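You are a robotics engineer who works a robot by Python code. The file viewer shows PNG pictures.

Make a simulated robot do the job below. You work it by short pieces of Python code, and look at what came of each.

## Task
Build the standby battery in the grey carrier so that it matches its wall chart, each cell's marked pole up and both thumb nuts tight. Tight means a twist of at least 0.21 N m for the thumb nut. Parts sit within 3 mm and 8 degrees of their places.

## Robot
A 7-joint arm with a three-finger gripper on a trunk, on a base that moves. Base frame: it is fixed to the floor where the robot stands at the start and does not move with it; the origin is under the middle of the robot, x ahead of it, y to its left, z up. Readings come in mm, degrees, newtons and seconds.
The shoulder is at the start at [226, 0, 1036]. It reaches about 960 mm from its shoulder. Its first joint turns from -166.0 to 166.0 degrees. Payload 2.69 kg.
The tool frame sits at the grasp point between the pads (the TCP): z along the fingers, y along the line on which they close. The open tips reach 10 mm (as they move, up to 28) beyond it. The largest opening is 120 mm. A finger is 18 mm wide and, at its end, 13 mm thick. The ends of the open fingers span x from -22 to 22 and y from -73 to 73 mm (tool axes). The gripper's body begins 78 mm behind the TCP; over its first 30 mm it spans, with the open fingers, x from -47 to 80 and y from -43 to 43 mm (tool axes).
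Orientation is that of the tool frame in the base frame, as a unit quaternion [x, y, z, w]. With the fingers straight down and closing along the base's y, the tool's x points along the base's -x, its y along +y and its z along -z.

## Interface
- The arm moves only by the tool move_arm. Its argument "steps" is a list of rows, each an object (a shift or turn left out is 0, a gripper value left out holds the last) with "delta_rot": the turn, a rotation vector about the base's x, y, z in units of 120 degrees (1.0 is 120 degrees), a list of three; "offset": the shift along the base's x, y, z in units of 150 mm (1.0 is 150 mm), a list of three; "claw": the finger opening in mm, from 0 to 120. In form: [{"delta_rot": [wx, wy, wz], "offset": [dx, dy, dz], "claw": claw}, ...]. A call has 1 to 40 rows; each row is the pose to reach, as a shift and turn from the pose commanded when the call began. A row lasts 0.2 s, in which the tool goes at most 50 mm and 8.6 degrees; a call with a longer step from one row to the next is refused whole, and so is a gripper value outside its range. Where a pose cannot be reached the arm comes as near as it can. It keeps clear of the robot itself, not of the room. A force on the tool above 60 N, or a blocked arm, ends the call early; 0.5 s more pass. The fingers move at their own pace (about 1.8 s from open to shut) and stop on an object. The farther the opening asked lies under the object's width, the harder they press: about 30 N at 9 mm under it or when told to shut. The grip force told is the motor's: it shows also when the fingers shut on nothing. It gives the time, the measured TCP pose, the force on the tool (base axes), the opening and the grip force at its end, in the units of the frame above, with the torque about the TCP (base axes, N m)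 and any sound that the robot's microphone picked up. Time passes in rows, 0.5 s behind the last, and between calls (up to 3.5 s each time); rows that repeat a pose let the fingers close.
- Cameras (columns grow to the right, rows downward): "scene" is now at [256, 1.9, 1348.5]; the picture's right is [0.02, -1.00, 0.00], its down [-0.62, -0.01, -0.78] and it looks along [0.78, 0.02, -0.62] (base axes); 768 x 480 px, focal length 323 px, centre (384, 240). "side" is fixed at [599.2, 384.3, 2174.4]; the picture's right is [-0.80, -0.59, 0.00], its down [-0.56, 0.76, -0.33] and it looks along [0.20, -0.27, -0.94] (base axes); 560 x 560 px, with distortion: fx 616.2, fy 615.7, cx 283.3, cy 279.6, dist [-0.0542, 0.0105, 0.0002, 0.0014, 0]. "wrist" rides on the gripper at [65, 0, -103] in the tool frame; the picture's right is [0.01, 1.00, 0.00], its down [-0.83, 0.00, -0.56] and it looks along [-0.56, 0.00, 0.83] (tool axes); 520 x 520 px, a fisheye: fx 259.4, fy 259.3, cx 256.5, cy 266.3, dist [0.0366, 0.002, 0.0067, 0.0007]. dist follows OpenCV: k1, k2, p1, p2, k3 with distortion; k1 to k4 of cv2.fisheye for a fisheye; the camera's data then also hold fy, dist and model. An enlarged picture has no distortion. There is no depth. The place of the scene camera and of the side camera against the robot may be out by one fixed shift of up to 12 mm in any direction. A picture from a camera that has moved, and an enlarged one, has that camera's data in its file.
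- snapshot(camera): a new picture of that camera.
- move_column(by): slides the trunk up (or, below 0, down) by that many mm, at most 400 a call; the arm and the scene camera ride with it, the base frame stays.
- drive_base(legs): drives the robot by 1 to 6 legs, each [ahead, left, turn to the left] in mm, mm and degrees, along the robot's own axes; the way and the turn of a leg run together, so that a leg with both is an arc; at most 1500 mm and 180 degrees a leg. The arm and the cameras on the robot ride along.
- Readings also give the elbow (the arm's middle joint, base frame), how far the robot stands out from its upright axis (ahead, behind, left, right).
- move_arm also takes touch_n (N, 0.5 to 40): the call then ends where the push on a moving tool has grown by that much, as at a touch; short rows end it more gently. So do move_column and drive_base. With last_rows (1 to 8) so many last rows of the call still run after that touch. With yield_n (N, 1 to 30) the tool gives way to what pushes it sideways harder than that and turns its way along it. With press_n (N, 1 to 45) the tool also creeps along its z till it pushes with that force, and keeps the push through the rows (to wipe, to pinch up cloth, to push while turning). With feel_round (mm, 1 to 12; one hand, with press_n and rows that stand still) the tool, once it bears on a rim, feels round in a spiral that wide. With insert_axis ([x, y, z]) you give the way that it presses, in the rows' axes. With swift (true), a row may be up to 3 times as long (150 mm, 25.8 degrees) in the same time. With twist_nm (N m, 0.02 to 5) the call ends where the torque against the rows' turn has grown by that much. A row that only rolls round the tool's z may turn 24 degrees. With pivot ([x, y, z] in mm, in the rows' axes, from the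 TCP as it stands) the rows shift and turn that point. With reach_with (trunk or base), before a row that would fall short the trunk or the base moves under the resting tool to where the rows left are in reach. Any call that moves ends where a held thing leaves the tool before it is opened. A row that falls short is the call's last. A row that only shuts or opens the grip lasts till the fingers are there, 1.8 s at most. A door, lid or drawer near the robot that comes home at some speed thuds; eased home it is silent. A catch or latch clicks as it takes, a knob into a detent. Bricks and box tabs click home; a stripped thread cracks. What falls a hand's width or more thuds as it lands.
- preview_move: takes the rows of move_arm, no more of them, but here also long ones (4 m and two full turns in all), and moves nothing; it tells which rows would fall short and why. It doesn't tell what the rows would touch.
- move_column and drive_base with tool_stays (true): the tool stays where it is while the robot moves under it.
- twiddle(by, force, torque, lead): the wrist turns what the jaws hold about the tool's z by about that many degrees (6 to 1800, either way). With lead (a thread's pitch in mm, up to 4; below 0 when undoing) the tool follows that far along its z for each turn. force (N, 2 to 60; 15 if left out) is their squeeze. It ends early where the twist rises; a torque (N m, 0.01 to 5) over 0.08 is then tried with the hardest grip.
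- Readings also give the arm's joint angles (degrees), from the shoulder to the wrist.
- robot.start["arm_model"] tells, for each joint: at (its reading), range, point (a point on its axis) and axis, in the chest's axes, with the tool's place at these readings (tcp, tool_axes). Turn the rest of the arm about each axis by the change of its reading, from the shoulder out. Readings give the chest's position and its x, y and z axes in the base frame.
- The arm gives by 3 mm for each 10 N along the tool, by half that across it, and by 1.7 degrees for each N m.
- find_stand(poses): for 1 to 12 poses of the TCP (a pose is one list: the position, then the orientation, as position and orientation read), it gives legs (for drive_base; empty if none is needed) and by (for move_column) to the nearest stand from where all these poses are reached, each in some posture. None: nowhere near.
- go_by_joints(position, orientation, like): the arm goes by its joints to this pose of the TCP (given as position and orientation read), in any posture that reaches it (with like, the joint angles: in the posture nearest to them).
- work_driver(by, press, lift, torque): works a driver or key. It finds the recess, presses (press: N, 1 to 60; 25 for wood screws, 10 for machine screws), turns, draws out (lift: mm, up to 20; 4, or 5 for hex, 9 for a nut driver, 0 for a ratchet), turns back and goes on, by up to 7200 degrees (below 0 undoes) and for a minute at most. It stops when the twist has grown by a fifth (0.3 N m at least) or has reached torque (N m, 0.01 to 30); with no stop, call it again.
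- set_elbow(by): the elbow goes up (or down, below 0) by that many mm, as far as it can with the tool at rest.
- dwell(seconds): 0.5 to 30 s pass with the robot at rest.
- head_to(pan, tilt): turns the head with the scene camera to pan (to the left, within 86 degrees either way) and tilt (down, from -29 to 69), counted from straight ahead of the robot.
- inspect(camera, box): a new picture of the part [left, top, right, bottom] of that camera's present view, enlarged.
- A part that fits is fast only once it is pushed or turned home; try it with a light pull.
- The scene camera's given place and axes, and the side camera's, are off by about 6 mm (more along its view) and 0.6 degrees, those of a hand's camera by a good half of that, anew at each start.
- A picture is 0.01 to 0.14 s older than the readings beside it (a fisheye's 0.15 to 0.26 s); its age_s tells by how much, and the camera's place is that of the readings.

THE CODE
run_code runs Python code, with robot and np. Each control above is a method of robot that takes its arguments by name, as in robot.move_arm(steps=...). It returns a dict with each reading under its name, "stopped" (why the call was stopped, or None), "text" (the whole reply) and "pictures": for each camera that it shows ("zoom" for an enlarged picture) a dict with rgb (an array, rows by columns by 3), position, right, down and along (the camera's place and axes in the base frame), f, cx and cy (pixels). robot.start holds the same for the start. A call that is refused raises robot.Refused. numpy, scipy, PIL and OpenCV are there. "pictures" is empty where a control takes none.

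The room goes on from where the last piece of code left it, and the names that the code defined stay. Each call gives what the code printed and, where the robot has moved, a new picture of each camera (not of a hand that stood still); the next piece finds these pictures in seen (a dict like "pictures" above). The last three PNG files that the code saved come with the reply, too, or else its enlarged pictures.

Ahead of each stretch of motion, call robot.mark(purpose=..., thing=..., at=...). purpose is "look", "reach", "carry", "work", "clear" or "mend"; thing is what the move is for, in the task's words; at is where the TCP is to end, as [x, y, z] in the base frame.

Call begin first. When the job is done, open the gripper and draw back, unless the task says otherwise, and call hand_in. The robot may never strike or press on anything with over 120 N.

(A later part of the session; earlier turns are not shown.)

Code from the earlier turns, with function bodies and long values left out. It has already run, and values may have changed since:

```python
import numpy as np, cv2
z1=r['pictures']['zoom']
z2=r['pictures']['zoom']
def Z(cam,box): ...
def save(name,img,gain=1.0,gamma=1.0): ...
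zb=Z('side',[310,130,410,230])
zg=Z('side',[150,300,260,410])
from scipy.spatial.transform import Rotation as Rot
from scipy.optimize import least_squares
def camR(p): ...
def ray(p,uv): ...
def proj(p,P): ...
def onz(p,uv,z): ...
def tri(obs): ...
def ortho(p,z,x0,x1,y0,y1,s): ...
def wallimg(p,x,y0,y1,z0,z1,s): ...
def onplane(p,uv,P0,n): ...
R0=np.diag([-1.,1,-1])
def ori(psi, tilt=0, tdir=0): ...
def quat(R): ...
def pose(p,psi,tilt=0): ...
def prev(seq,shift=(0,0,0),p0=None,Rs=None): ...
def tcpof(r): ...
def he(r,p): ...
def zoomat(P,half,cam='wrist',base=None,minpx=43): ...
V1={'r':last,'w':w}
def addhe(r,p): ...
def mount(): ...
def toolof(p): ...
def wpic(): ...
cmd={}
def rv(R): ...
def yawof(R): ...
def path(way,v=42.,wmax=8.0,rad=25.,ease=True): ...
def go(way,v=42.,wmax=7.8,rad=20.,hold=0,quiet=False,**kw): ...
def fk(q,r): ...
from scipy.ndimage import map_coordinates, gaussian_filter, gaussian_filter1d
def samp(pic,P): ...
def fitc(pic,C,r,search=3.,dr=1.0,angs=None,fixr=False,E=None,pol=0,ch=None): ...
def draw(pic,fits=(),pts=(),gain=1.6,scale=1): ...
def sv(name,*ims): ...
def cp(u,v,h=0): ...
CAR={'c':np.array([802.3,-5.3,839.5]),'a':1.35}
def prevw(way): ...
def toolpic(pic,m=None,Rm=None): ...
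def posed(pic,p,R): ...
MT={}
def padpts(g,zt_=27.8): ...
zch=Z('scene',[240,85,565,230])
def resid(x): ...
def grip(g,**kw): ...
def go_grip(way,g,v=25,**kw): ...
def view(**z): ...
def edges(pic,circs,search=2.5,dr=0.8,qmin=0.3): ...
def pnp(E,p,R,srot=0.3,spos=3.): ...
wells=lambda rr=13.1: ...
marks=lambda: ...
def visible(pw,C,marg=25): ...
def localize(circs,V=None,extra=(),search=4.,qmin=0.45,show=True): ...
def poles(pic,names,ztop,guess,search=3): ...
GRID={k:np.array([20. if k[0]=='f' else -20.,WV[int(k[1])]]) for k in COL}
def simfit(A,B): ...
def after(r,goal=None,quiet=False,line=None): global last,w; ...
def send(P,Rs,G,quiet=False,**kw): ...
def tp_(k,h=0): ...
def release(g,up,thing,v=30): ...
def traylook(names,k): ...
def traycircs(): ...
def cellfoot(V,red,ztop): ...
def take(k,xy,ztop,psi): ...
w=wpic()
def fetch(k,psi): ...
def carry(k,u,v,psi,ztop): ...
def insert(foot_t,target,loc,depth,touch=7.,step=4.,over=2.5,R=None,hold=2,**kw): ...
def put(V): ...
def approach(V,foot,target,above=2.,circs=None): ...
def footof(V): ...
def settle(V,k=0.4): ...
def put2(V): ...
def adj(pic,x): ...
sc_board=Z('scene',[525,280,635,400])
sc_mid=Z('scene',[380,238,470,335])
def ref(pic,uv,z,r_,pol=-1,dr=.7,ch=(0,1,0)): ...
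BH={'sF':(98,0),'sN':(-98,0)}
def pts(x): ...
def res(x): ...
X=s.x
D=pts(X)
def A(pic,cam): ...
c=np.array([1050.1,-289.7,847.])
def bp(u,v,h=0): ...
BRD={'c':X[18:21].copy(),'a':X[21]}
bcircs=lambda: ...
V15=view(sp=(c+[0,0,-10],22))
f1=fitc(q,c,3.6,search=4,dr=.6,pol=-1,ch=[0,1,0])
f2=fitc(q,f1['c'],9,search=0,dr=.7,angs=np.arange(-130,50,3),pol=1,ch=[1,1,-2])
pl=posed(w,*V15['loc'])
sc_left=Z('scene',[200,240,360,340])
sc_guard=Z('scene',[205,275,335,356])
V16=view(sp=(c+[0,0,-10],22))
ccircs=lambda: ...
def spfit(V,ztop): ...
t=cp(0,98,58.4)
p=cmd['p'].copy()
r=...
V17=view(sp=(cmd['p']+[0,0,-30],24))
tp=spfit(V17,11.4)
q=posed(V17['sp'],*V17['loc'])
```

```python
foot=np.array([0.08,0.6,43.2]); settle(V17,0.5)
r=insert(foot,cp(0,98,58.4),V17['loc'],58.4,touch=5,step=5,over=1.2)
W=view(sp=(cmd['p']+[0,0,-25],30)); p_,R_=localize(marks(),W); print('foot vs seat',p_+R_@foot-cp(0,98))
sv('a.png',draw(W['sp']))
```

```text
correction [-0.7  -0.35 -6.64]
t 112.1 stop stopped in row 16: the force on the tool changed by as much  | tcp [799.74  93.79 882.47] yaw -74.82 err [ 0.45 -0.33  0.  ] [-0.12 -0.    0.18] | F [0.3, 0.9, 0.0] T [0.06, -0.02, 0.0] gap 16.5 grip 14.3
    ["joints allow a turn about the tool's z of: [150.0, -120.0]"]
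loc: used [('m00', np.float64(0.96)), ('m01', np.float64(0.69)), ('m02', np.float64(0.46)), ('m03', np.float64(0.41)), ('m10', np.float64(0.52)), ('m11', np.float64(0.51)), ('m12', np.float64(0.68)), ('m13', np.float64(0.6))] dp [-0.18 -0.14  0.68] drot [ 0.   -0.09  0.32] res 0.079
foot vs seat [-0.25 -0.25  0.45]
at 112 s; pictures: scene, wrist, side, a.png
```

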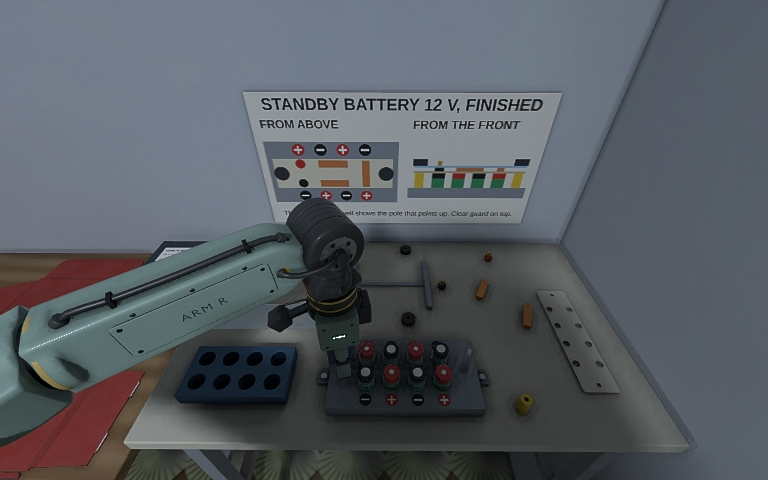

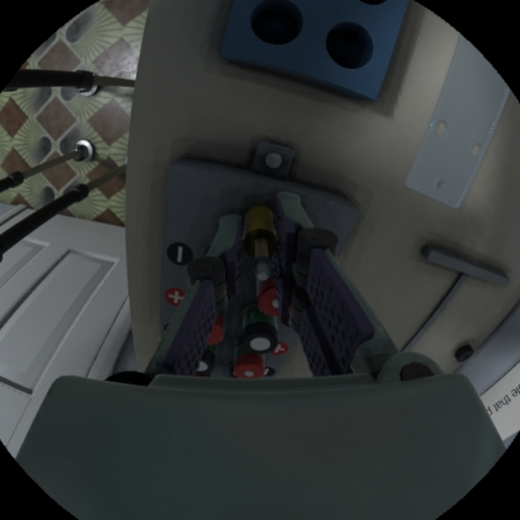

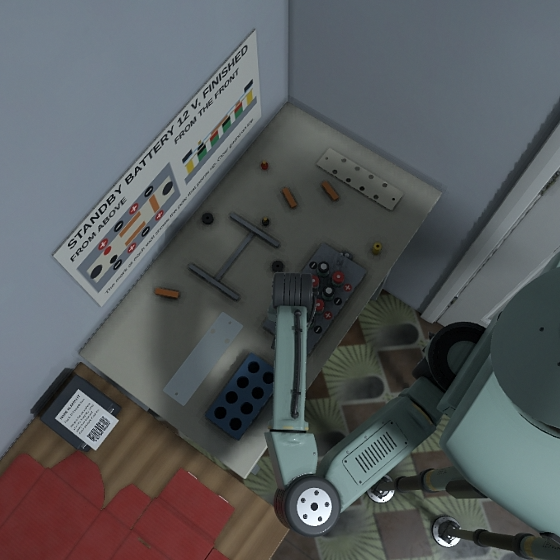

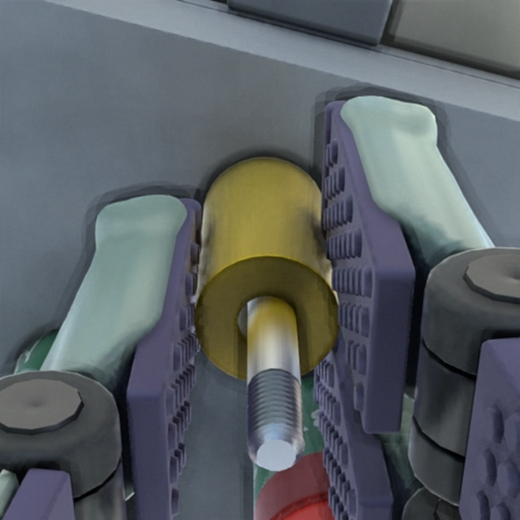

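```python
pl=posed(w,*W['loc']); zth=zoomat(cp(0,98,48),10,base=pl); THR=posed(zth,*W['loc'])
cmd['p'][2]=p_[2]-0.3
release(28,55,'yellow spacer')
def pickat(c,psi,g_open,g_close,thing,via,zs_=None):
    c=np.array(c,float)
    robot.mark(purpose='reach',thing=thing,at=[float(v) for v in c])
    P,Rs,G=path(via+[(c+[0,0,42],psi,g_open)],v=40,wmax=7.8,rad=18)
    for z in (30,18,8,2,0,0): P.append(c+[0,0,z]);Rs.append(Rs[-1]);G.append(g_open)
    P.append(P[-1]);Rs.append(Rs[-1]);G.append(g_close)
    return send(P,Rs,G)
c=np.array([757.1,-186.7,859.]); p=cmd['p'].copy()
r=pickat(c,-105,32,11,'yellow spacer',[((p[0]-5,p[1]-12,948),-76,32),((c[0]+3,c[1]+25,945),-104,32)])
assert 15<r['finger_gap']<19
V18=view(sp=(c+[0,0,-20],22)); p_,R_=localize(marks(),V18); zt2=p_[2]-847.0; print('top at',zt2)
t=cp(0,-98,58.4); p=cmd['p'].copy()
robot.mark(purpose='carry',thing='yellow spacer',at=[float(t[0]),float(t[1]),883.])
r=go([(p+[0,0,30],None,None),((p[0]+8,p[1]+15,960),None,None),((t[0]-4,t[1]-8,964),None,None),((t[0],t[1],958),None,None),((t[0],t[1],946),None,None)],v=32,rad=12,hold=3)
V19=view(sp=(cmd['p']+[0,0,-30],24)); localize(marks(),V19)
tp=spfit(V19,zt2)
q=posed(V19['sp'],*V19['loc']); sv('a.png',draw(tp,V19['fits']),draw(q,pts=[[cp(0,-98,h)+[3*np.cos(a_),3*np.sin(a_),0] for a_ in np.arange(0,6.28,.3) for h in (0,58.4)]]),draw(zth))
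```

```text
t 117.7 stop  | tcp [ 756.7  -186.4   858.04] yaw -104.91 err [-0.4   0.3  -0.96] [-0.22  0.17  0.09] | F [-0.7, -0.5, -0.7] T [-0.01, 0.01, 0.02] gap 16.3 grip 14.2
    ['mean force: [0.1, 0.01, -0.15]', "joints allow a turn about the tool's z of: [170.0, -180.0]"]
loc: used [] dp [0. 0. 0.] drot [0. 0. 0.] res 0.000
top at 12.0
t 120.0 stop  | tcp [ 803.36 -101.81  945.89] yaw -104.76 err [-1.25 -0.34 -0.11] [-0.04  0.13  0.24] | F [0.8, 1.4, 0.8] T [-0.01, -0.05, -0.03] gap 16.3 grip 13.9
    ['mean force: [0.23, -0.28, -0.05]', "joints allow a turn about the tool's z of: [160.0, -200.0]"]
loc: used [('m00', np.float64(1.0)), ('m01', np.float64(0.94)), ('m02', np.float64(0.79)), ('m03', np.float64(0.86)), ('m11', np.float64(1.0)), ('m12', np.float64(0.98)), ('m13', np.float64(1.0))] dp [-0.51  0.15 -0.36] drot [-0.15  0.26  0.41] res 0.073
  top (array([-1.46,  0.51, 12.  ]), 'r 9.00 q 0.98')
  bore (array([-1.5,  0.5, 12. ]), 'r 3.62 q 0.89')
  foot (array([-0.8 ,  0.51, 43.6 ]), 'r 9.00 q 1.00')
at 120 s; pictures: scene, wrist, side, a.png
```

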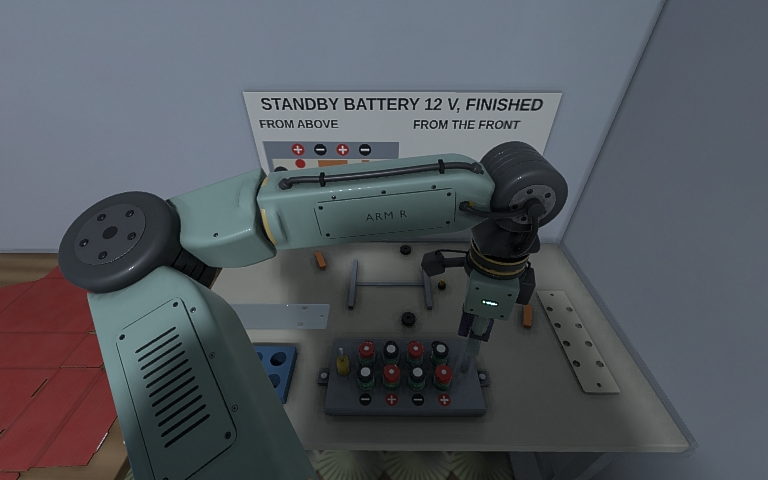

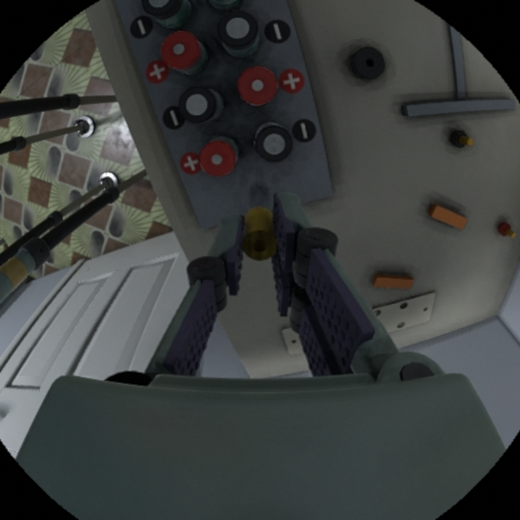

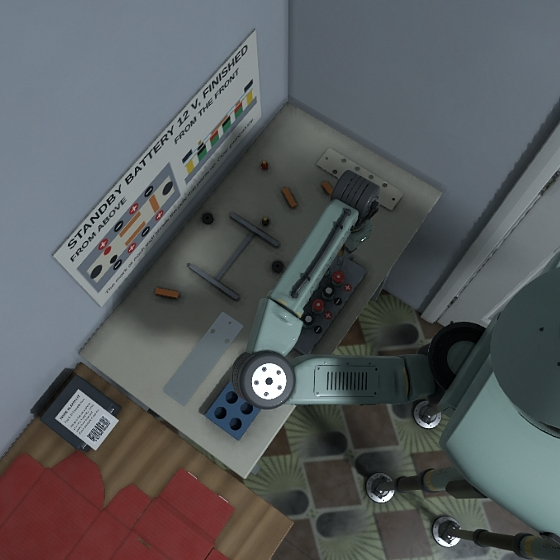

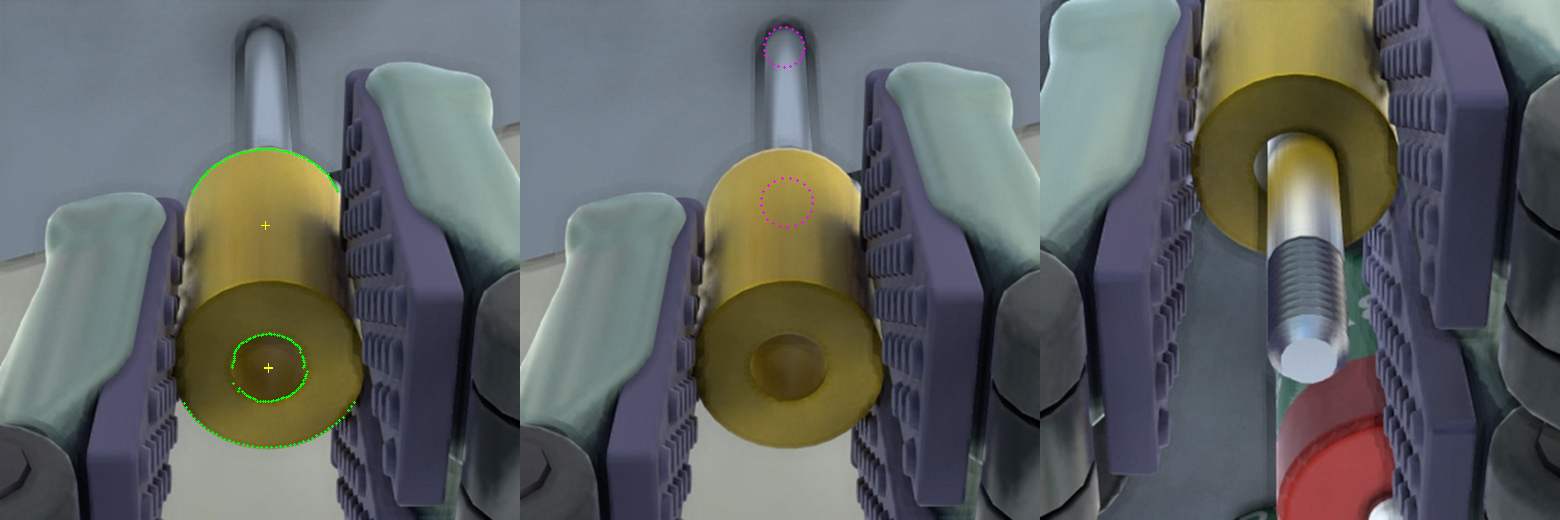

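```python
def rad(V,z):
    tp=toolpic(V['sp']); f=fitc(tp,np.r_[V['fits'][0]['c'][:2],z],9,search=1,dr=.6,angs=np.arange(105,255,3),pol=1,ch=[1,1,-2]); g=fitc(tp,np.r_[V['fits'][2]['c'][:2],z+31.6],9,search=1,dr=.5,angs=np.arange(-75,75,2),pol=1,ch=[1,1,-2]); return f['r'],g['r']
print(rad(V17,11.4),rad(V19,11.4))
spfit(V19,10.5)
foot=np.r_[V19['fits'][2]['c'][:2],42.3]; settle(V19,0.5)
r=insert(foot,cp(0,-98,58.4),V19['loc'],58.4,touch=5,step=5,over=1.2)
W=view(sp=(cmd['p']+[0,0,-25],30)); p_,R_=localize(marks(),W); print('foot vs seat',p_+R_@foot-cp(0,-98))
sv('a.png',draw(W['sp']))
# thread pitch on the first stud
zz_=np.arange(40,60,0.02); o=THR['position']; dv=(o-cp(0,98))[:2]; dv/=np.linalg.norm(dv)
I=samp(THR,np.array([cp(0,98,h)+np.r_[dv*3,0] for h in zz_])).mean(-1); I2=I-gaussian_filter1d(I,40)
from scipy.signal import find_peaks
print(zz_[find_peaks(-gaussian_filter1d(I2,4),prominence=1.5)[0]])
```

```text
(np.float64(9.063902316750083), np.float64(9.108787888809424)) (np.float64(9.149889646228099), np.float64(9.110324515166312))
  top (array([-0.48,  0.49, 10.5 ]), 'r 9.00 q 0.98')
  bore (array([-0.65,  0.48, 10.5 ]), 'r 3.58 q 0.89')
  foot (array([-0.25,  0.49, 42.1 ]), 'r 9.00 q 1.00')
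correction [ 0.03  0.4  -5.62]
t 121.9 stop stopped in row 7: the force on the tool changed by as much a | tcp [ 804.65 -101.57  931.23] yaw -104.72 err [ 0.01 -0.5   0.  ] [-0.02  0.11  0.28] | F [-0.3, 0.7, 0.3] T [0.02, 0.05, -0.03] gap 15.9 grip 14.8
    ["joints allow a turn about the tool's z of: [160.0, -200.0]"]
loc: used [('m01', np.float64(0.9)), ('m02', np.float64(0.74)), ('m03', np.float64(0.81)), ('m11', np.float64(1.0)), ('m12', np.float64(1.0)), ('m13', np.float64(1.0))] dp [ 0.75 -0.43 -1.21] drot [-0.19  0.33  0.4 ] res 0.073
foot vs seat [ 0.95 -0.54 48.22]
[49.08 51.18 52.16 53.18 54.14 55.1  56.1  57.24 58.14 59.14]
at 122 s; pictures: scene, wrist, side, a.png
```

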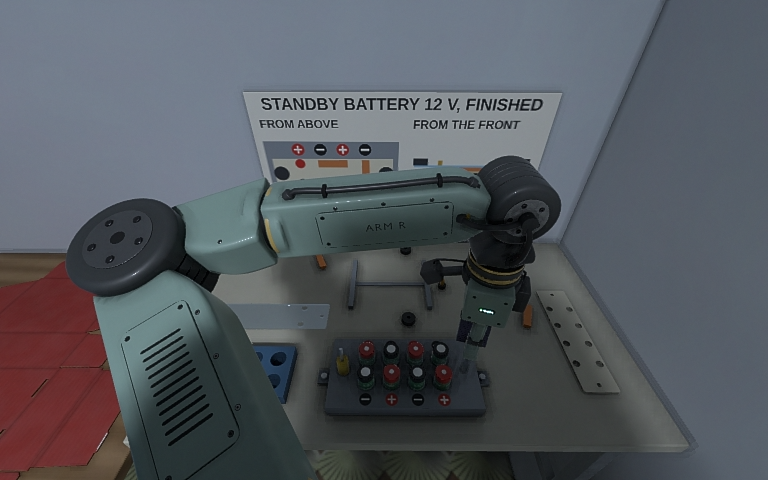

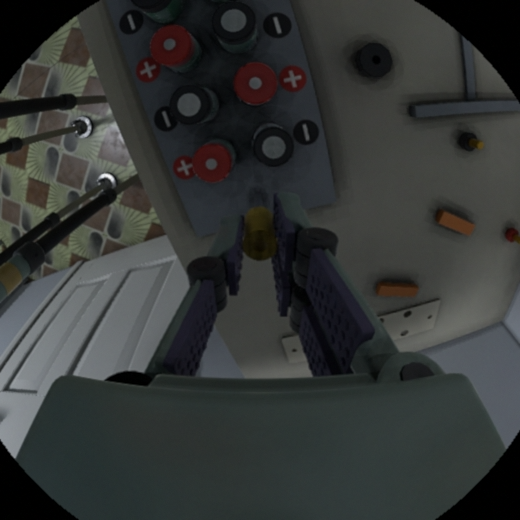

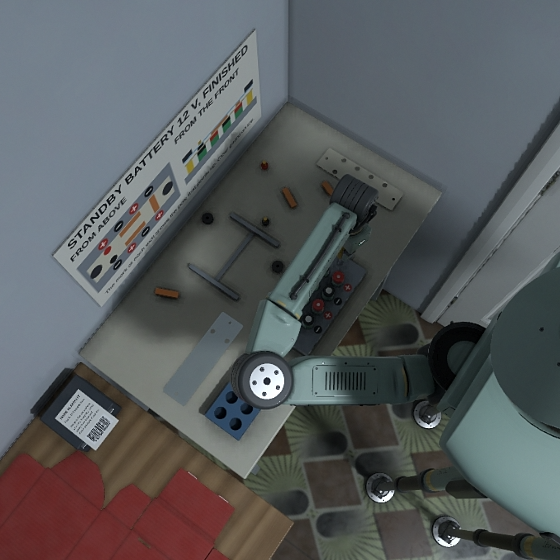

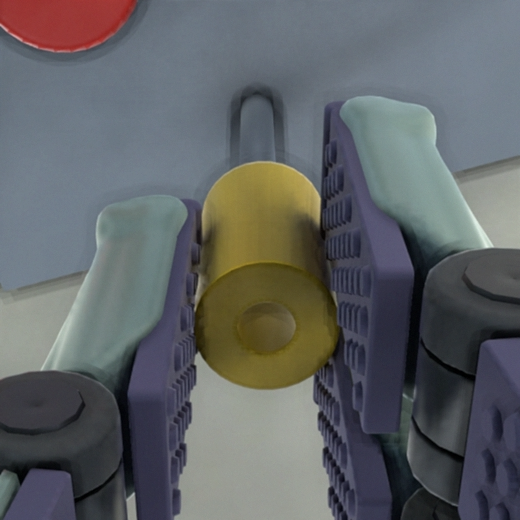

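```python
W['sp']=zoomat(cmd['p']+[0,0,-28],22,base=posed(w,*W['loc']))
for z in (8.5,10.5): tp=spfit(W,z); print(rad(W,z))
q=posed(W['sp'],*W['loc'])
zsd=Z('scene',[440,310,510,385])
sv('a.png',draw(tp,W['fits']),draw(q,pts=[[cp(0,-98,h)+[3*np.cos(a_),3*np.sin(a_),0] for a_ in np.arange(0,6.28,.3) for h in (0,58.4)]])); sv('b.png',draw(zsd,gain=2))
print(cmd['p'],W['loc'][0])
```

```text
top (array([0.81, 0.5 , 8.5 ]), 'r 9.00 q 0.98')
  bore (array([0.38, 0.27, 8.5 ]), 'r 3.53 q 0.77')
  foot (array([ 0.5 ,  0.42, 40.1 ]), 'r 9.00 q 1.00')
(np.float64(8.927456827283578), np.float64(8.961135694588762))
  top (array([-0.49,  0.53, 10.5 ]), 'r 9.00 q 0.98')
  bore (array([-0.75,  0.32, 10.5 ]), 'r 3.58 q 0.78')
  foot (array([-0.23,  0.45, 42.1 ]), 'r 9.00 q 1.00')
(np.float64(9.084334401665949), np.float64(9.09318793616737))
[ 804.64 -101.08  931.23] [ 805.39 -101.51  930.02]
at 122 s; pictures: a.png, b.png
```

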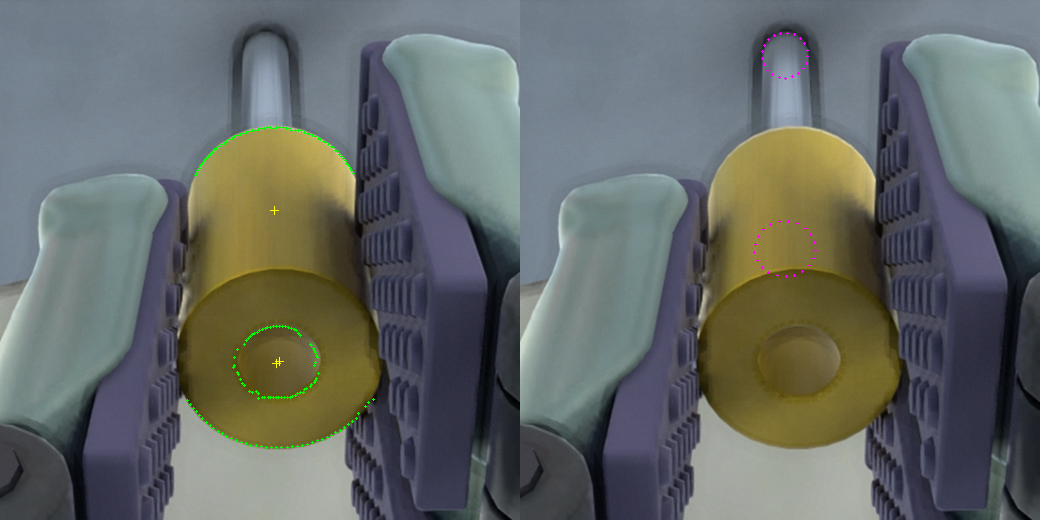

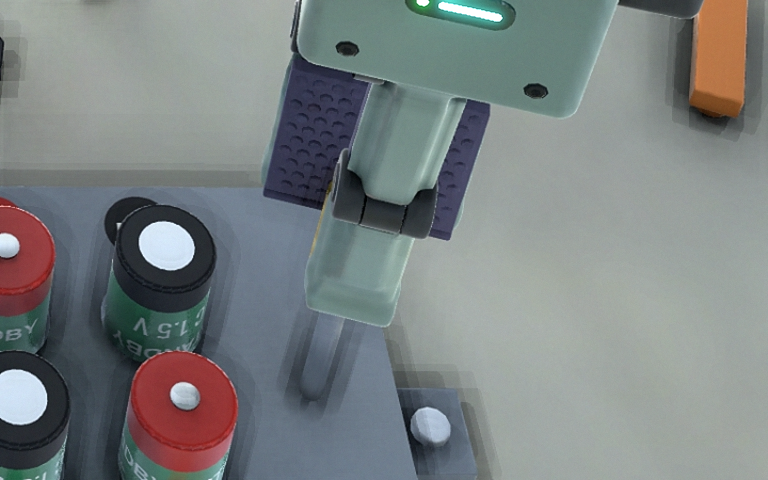

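```python
p0=cmd['p']+[-0.85,0.5,0]; h=48.2
P=[p0+[0,0,-z] for z in [1.5]+list(np.arange(6,h,5))+[h+1.5]*3]
r=send(P,[cmd['R']]*len(P),[cmd['g']]*len(P),touch_n=7)
W=view(sp=(cmd['p']+[0,0,-25],30)); p_,R_=localize(marks(),W); print('foot vs seat',p_+R_@foot-cp(0,-98))
sv('a.png',draw(W['sp']))
```

```text
t 124.7 stop  | tcp [ 803.41 -101.86  881.49] yaw -104.76 err [-0.38 -1.29 -0.04] [-0.25  0.04  0.24] | F [-0.3, -1.5, 5.4] T [-0.02, -0.04, -0.02] gap 15.9 grip 14.2
    ['mean force: [-0.2, -1.27, 5.53]', "joints allow a turn about the tool's z of: [150.0, -190.0]"]
loc: used [('m01', np.float64(0.86)), ('m02', np.float64(0.68)), ('m03', np.float64(0.7)), ('m12', np.float64(0.98)), ('m13', np.float64(1.0))] dp [ 0.59 -0.28 -0.17] drot [-0.37  0.44  0.37] res 0.068
foot vs seat [-0.14 -0.02 -0.44]
at 125 s; pictures: scene, wrist, side, a.png
```

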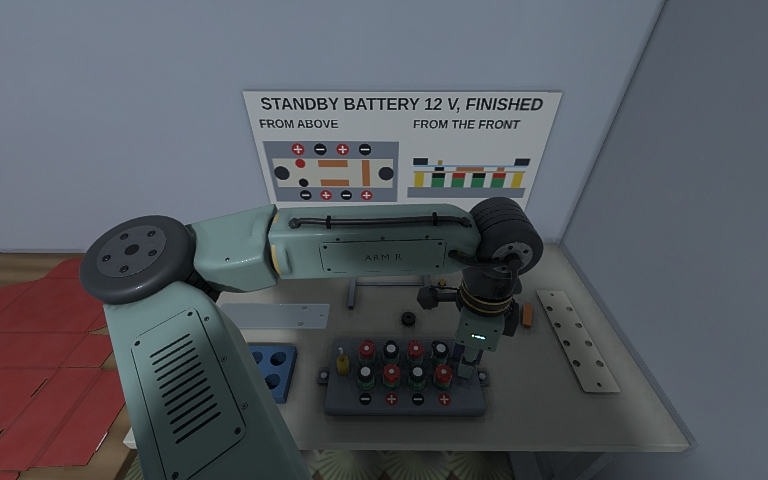

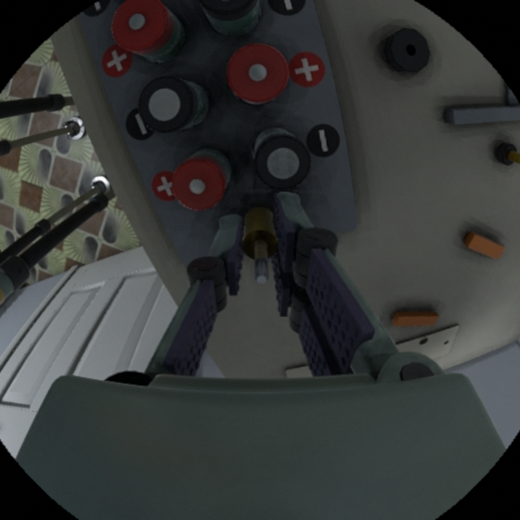

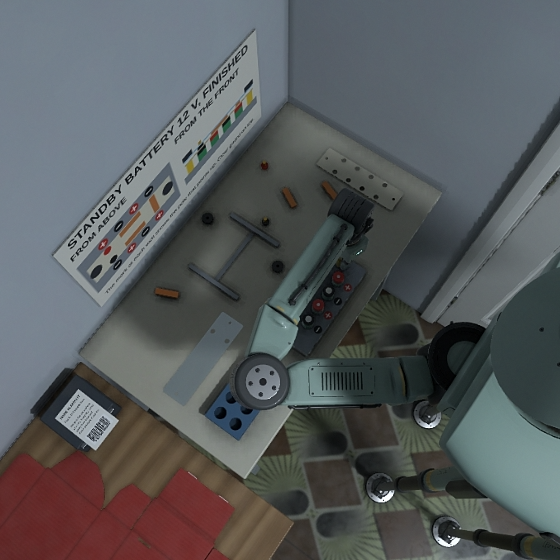

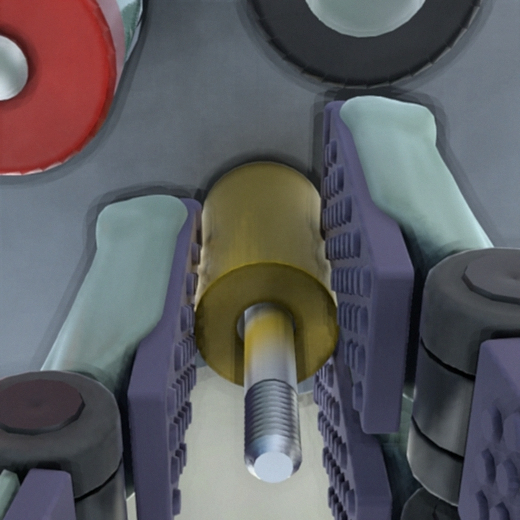

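```python
def prof(pic,P0,dirv,along,rng=3.,n=15,ch=(1,1,1),pol=0):
    """edge offset along dirv, sampled at points spread by +-along"""
    t=np.arange(-rng,rng,0.04); out=[]
    for s in np.linspace(-1,1,n):
        I=samp(pic,np.array(P0)+s*np.array(along)+t[:,None]*np.array(dirv))@np.array(ch,float)
        if np.isnan(I).any(): continue
        px=np.linalg.norm(np.array(P0)-pic['position'])/pic['f']
        g=-gaussian_filter1d(I,max(2,px/0.04),order=1,mode='nearest'); g=g*pol if pol else np.abs(g); out.append((s,t[g.argmax()]))
    return np.array(out)
a=np.radians(BRD['a']); eu=np.array([np.cos(a),np.sin(a),0]); ev=np.array([-np.sin(a),np.cos(a),0])
for nm,q in (('scene',A(sc_board,'scene')),('side',A(zb,'side')),('w1',A(V1['board'],'w1'))):
    print(nm,[round(float(30+np.median(prof(q,bp(0,30*s),ev*s,eu*90,pol=1)[:,1])),2) for s in (1,-1)],[round(float(110+np.median(prof(q,bp(110*s,0),eu*s,ev*20,pol=1)[:,1])),2) for s in (1,-1)])
qs=A(sc_guard,'scene'); qd=A(zg,'side')
sv('a.png',draw(sc_guard))
q=A(sc_board,'scene'); print(onz(q,[(470,449.5),(470,454)],818.8))
print('chart BR',*tri([(A(zch,'scene'),(665,395)),(A(z2,'side'),(390,306))]))
print('chart BL',*tri([(A(zch,'scene'),(83,391)),(A(z1,'side'),(181,546))]))
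print('chart TL',*tri([(A(zch,'scene'),(6,82)),(A(z1,'side'),(9,367))]))
print('table back',onz(A(sc_mid,'scene'),[(300,25),(700,26)],815.3), 'table right',onz(q,[(392,20),(690,470)],815.3))
zcorner=Z('scene',[540,180,640,260]); sv('b.png',draw(zcorner))
```

```text
scene [29.52, 29.4] [109.84, 110.0]
side [29.48, 29.44] [110.0, 110.16]
w1 [29.56, 29.44] [110.08, 110.2]
[[ 785.42 -323.16  818.8 ]
 [ 783.56 -322.25  818.8 ]]
chart BR [1174.06 -296.44  874.66] [1.5, 1.5]
chart BL [1162.55  304.49  877.39] [0.6, 0.6]
chart TL [1164.15  303.65 1176.44] [0.6, 0.6]
table back [[1165.27  -23.47  815.3 ]
 [1169.98 -230.19  815.3 ]] table right [[1028.25 -402.12  815.3 ]
 [ 781.15 -409.56  815.3 ]]
at 125 s; pictures: a.png, b.png
```

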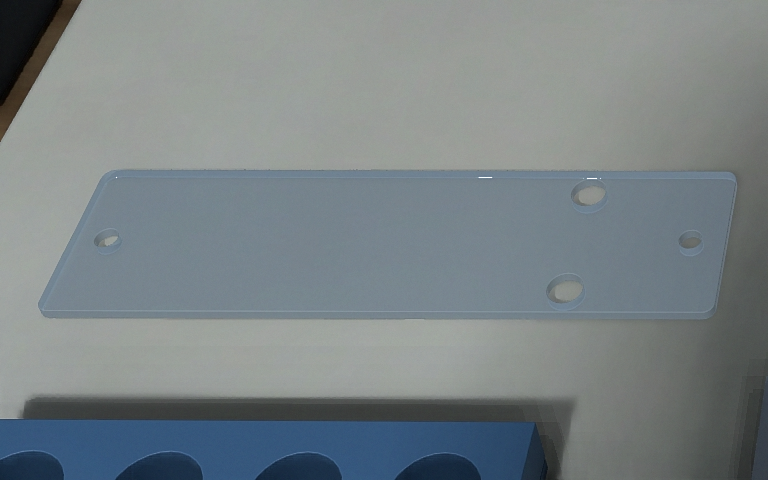

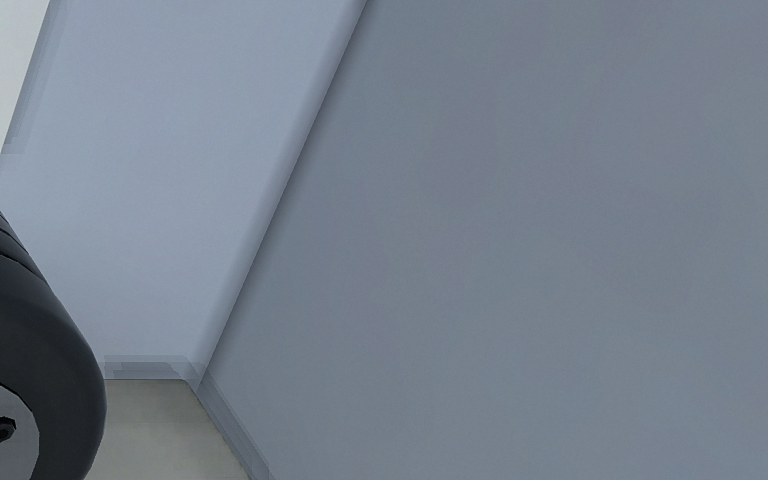

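```python
release(28,55,'yellow spacer')
c=bp(0,0); p=cmd['p'].copy()
robot.mark(purpose='reach',thing='white board',at=[float(c[0]),float(c[1]),842.])
r=go([((p[0]+3,p[1]-8,946),-101,32),((c[0]-10,c[1]+22,925),-4,68),((c[0],c[1],890),BRD['a'],68),((c[0],c[1],854),BRD['a'],68)],hold=2)
print(r['joint angles'],r['elbow'],r['stands out'])
V20=view(f=(c+[0,0,5],55)); localize(bcircs(),V20)
sv('a.png',draw(V20['f']))
```

```text
t 130.3 stop  | tcp [ 895.38 -325.05  853.28] yaw 0.88 err [ 0.04 -1.35 -0.72] [-0.05  0.13  0.06] | F [0.4, -0.4, -1.0] T [-0.01, 0.0, -0.01] gap 68.4 grip 0.0
    ['mean force: [0.24, -0.34, -0.61]', "joints allow a turn about the tool's z of: [260.0, -90.0]"]
[-6.9, 103.2, 93.8, 94.5, -102.9, -85.3, -87.2] [838.1, 31.8, 1111.9] [681.0, 306.0, 306.0, 405.0]
loc: used [('bsF', np.float64(1.0)), ('bsN', np.float64(0.61)), ('bR0', np.float64(1.0)), ('bL0', np.float64(1.0)), ('bR1', np.float64(0.99)), ('bL1', np.float64(0.96)), ('bR2', np.float64(1.0)), ('bL2', np.float64(0.88)), ('bR3', np.float64(0.91)), ('bL3', np.float64(0.68))] dp [ 0.8  -0.99 -1.09] drot [ 0.02 -0.07  0.12] res 0.055
at 130 s; pictures: scene, wrist, side, a.png
```

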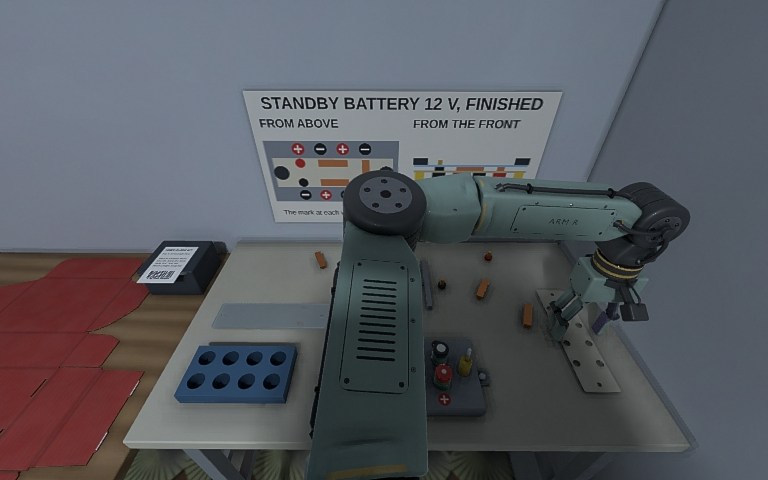

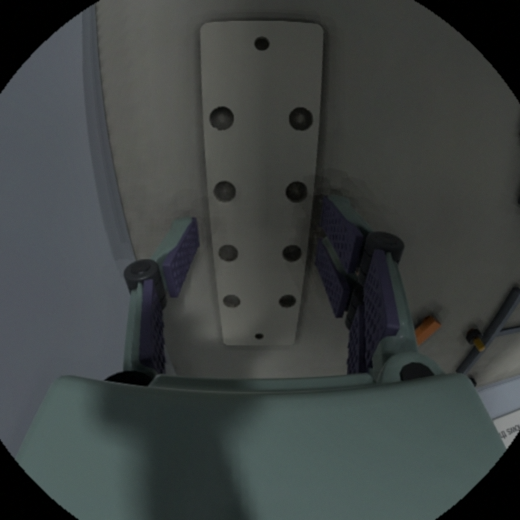

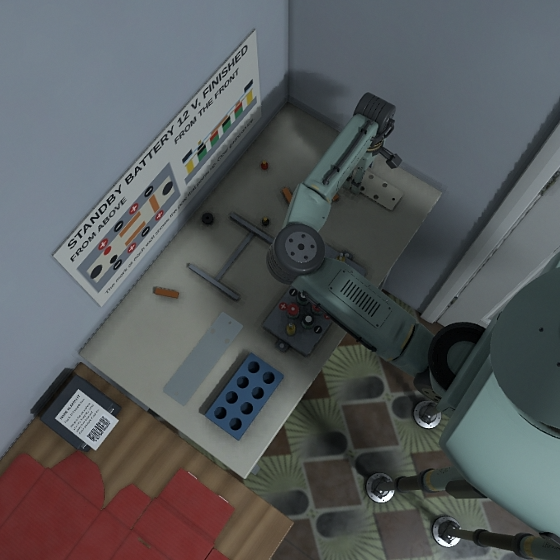

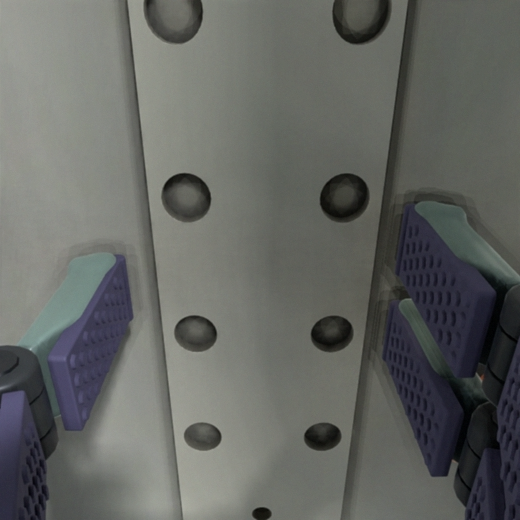

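```python
p0=cmd['p']+[-0.4,0.5,0]
P=[np.r_[p0[:2],z] for z in (850,846.5,844.5,843,842,841,840,839,838,837)]
r=send(P,[cmd['R']]*len(P),[66]*len(P),touch_n=2.5)
W=view(); p_,R_=localize(bcircs(),W); print(p_)
```

```text
t 132.0 stop stopped in row 6: the force on the tool changed by as much a | tcp [ 895.83 -323.59  841.75] yaw 0.84 err [ 0.89 -0.39  0.  ] [-0.01 -0.09  0.02] | F [0.8, 0.1, 0.5] T [0.0, 0.0, -0.02] gap 66.2 grip 0.0
    ["joints allow a turn about the tool's z of: [260.0, -90.0]"]
loc: used [('bsF', np.float64(1.0)), ('bsN', np.float64(0.59)), ('bR0', np.float64(1.0)), ('bL0', np.float64(1.0)), ('bR1', np.float64(1.0)), ('bL1', np.float64(0.94)), ('bR2', np.float64(0.98)), ('bL2', np.float64(0.9)), ('bR3', np.float64(0.82)), ('bL3', np.float64(0.64))] dp [ 0.83 -0.25  0.55] drot [-0.1  -0.09  0.05] res 0.065
[ 895.77 -323.45  842.3 ]
at 132 s; pictures: scene, wrist, side, 485_zoom.png, 486_zoom.png, 487_zoom.png
```

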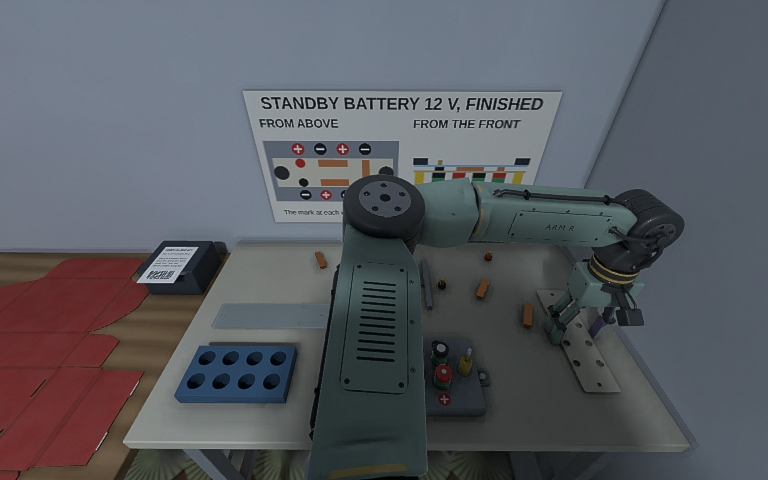

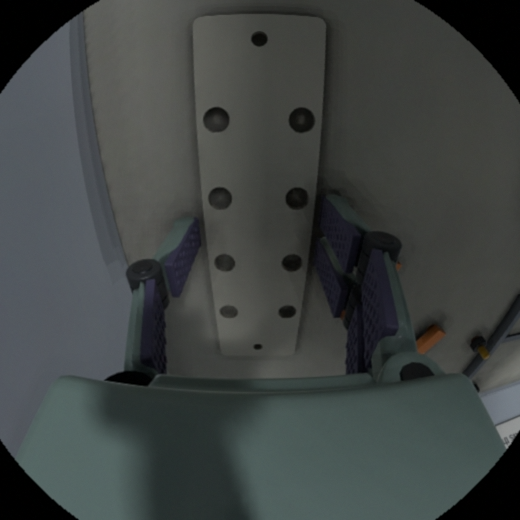

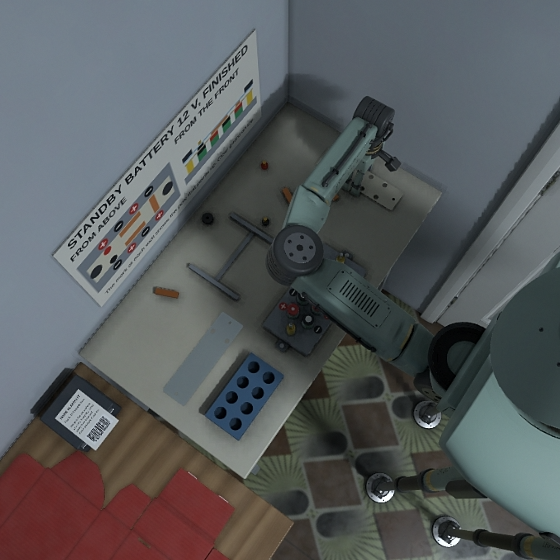

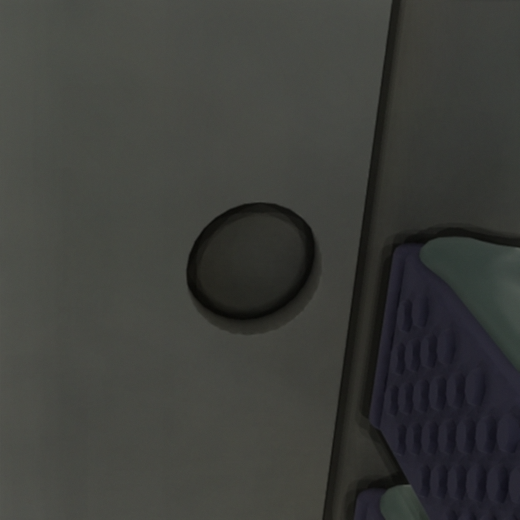

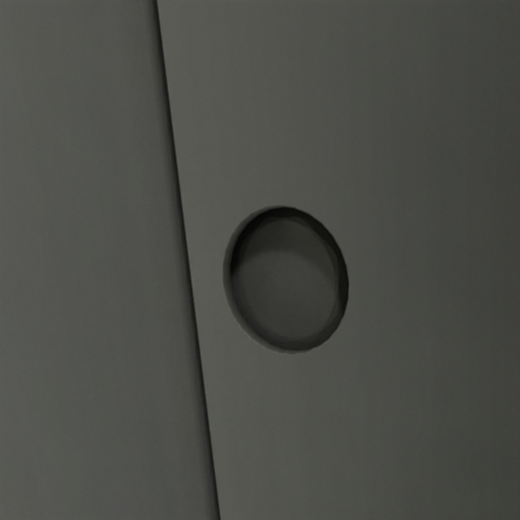

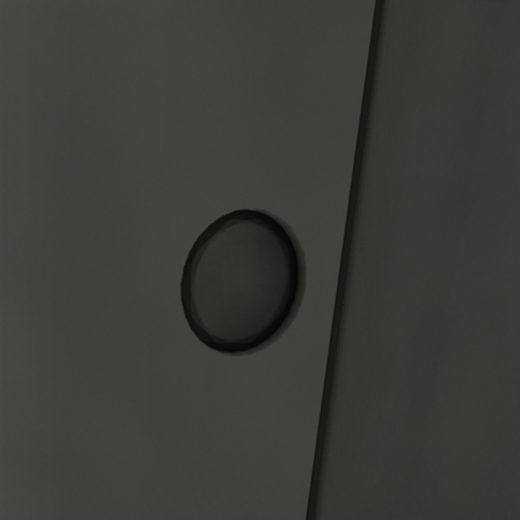

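```python
r=send([cmd['p']]*3,[cmd['R']]*3,[50]*3)
def plate_in_hand(holes,ztop,tag='',search=3.,qmin=0.5,pol=-1):
    """pose (c,R) of a plate with holes {(u,v):r} in the tool frame; u along -x_t, v along +y_t"""
    pw=toolpic(w); Zs=[]
    c=np.array([0,0,ztop],float); Rb=R0.copy()
    for n,(u,v,rr) in holes.items():
        C=c+Rb@[u,v,0]
        if visible(pw,C,marg=15): Zs.append((n,np.array([u,v,0.]),rr,toolpic(zoomat(C,rr+6,base=pw))))
    for it in range(3):
        E=[]
        for n,uv,rr,z in Zs:
            f=fitc(z,c+Rb@uv,rr,search=search if it==0 else .6,dr=.7 if it==0 else .45,fixr=True,E=Rb.T[:2],pol=pol,ch=[0,1,0] if pol else None)
            if f is not None and f['q']>qmin: E.append((n,uv,rr,ray(z,proj(z,f['pts'])),f['q']))
        def res(x):
            R=Rot.from_rotvec(np.radians(x[3:])).as_matrix()@R0; cc=np.array([0,0,ztop])+x[:3]; out=[]
            for n,uv,rr,d,_ in E:
                Xp=MT['m']+d*(((cc-MT['m'])@R[:,2])/(d@R[:,2]))[:,None]; out.append((np.linalg.norm(Xp-(cc+R@uv),axis=1)-rr)/.15)
            return np.concatenate(out+[x[:3]/3,x[3:]/2])
        s=least_squares(res,np.zeros(6),loss='soft_l1'); x=s.x
        Rb=Rot.from_rotvec(np.radians(x[3:])).as_matrix()@R0; c=np.array([0,0,ztop])+x[:3]
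    print('in hand',tag,[(e[0],round(float(e[4]),2)) for e in E],'c',c,'rot',x[3:],'res %.3f'%(np.median(np.abs(s.fun))*.15))
    return c,Rb
BHOLES={n:(u,v,3.6 if n[0]=='s' else 6.2) for n,(u,v) in BH.items()}
cb,Rb=plate_in_hand(BHOLES,23.5,'on table')
W=view(f=(bp(0,0,5),50)); sv('a.png',draw(W['f']))
```

```text
t 133.1 stop  | tcp [ 895.65 -323.74  843.98] yaw 0.78 err [ 0.71 -0.55  2.22] [ 0.07  0.05 -0.04] | F [0.9, 0.2, 3.3] T [0.05, 0.04, -0.01] gap 59.0 grip 23.8
    ['mean force: [0.07, 0.39, 1.89]', "joints allow a turn about the tool's z of: [260.0, -90.0]"]
in hand on table [('sF', 1.0), ('sN', 0.81), ('R0', 1.0), ('L0', 1.0), ('R1', 1.0), ('L1', 0.93), ('R2', 0.98), ('L2', 0.82), ('R3', 0.82), ('L3', 0.61)] c [ 0.36 -0.2  24.44] rot [0.03 0.1  0.04] res 0.061
at 133 s; pictures: scene, wrist, side, a.png
```

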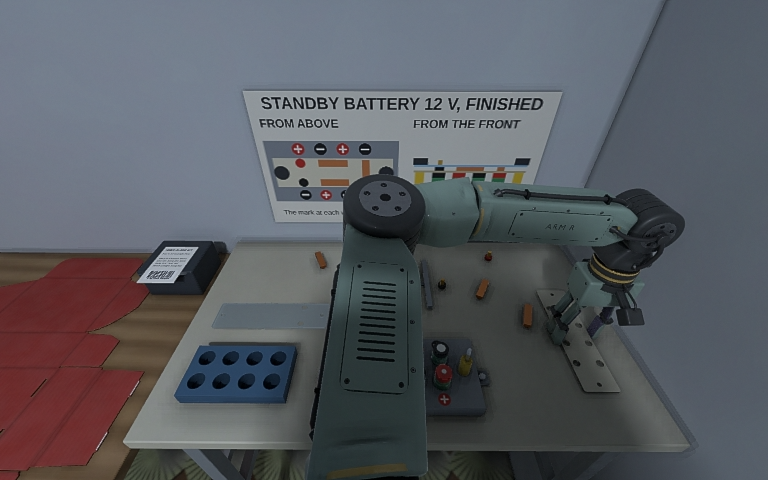

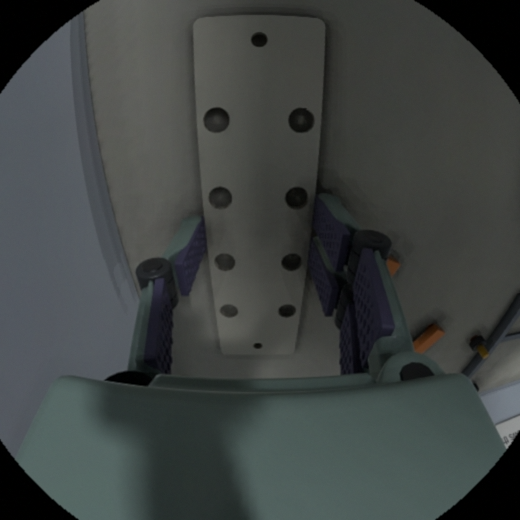

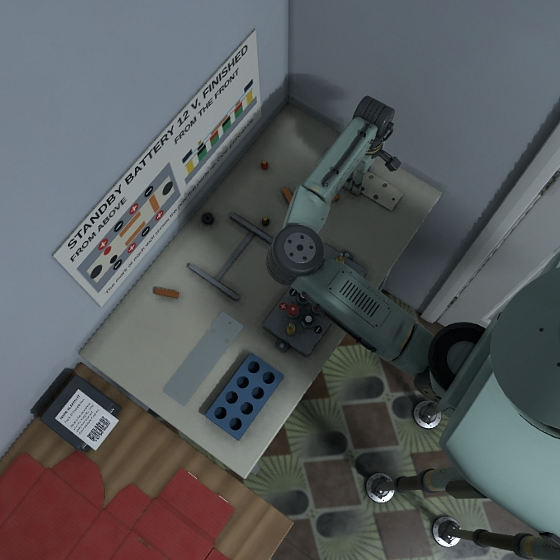

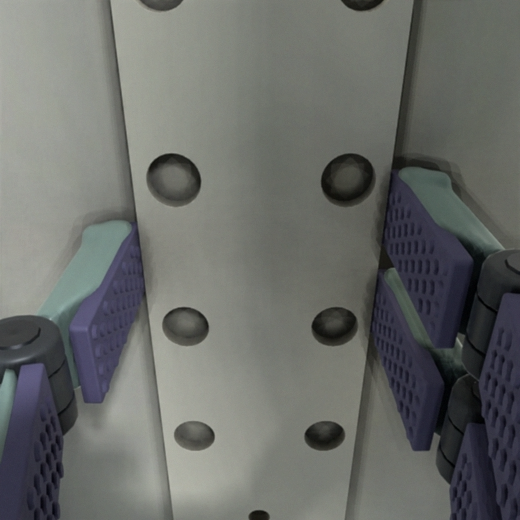

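```python
t=cp(0,0); p=cmd['p'].copy(); psi=CAR['a']-90
robot.mark(purpose='carry',thing='white board',at=[float(t[0]),float(t[1]),899.])
P,Rs,G=path([(p+[0,0,30],None,None),((p[0]-8,p[1]+45,946),-2,None),((t[0]+4,t[1]-14,952),psi,None),((t[0],t[1],946),psi,None),((t[0],t[1],933),psi,None)],v=30,wmax=7,rad=14)
P=[p+[0,0,3]]+P+[P[-1]]*3; Rs=[cmd['R']]+Rs+[Rs[-1]]*3; G=[50]*len(P)
r=send(P,Rs,G)
cb,Rb=plate_in_hand(BHOLES,24.4,'hover')
V21=view(e1=(cp(0,98,60),25),e2=(cp(0,-98,60),30)); localize(marks(),V21)
sv('a.png',draw(V21['e1']),draw(V21['e2']))
```

```text
t 137.8 stop  | tcp [801.94  -2.3  934.83] yaw -88.36 err [-0.36  1.2   1.83] [-0.05  0.26  0.29] | F [0.7, -0.4, 0.1] T [0.02, 0.04, 0.03] gap 59.0 grip 23.7
    ['mean force: [0.01, 0.17, -0.91]', "joints allow a turn about the tool's z of: [160.0, -110.0]"]
in hand hover [('sF', 1.0), ('sN', 0.59), ('R0', 1.0), ('L0', 1.0), ('R1', 0.9), ('L1', 0.76), ('R2', 0.53), ('R3', 0.7), ('L3', 0.64)] c [ 0.13 -0.23 25.03] rot [-0.02 -0.19  0.04] res 0.119
loc: used [('m00', np.float64(0.6)), ('m01', np.float64(0.52)), ('m02', np.float64(0.56)), ('m03', np.float64(0.38)), ('m10', np.float64(0.6)), ('m11', np.float64(0.58)), ('m12', np.float64(0.48)), ('m13', np.float64(0.44))] dp [-1.16  1.03  1.63] drot [-0.15  0.08  0.59] res 0.071
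at 138 s; pictures: scene, wrist, side, a.png
```

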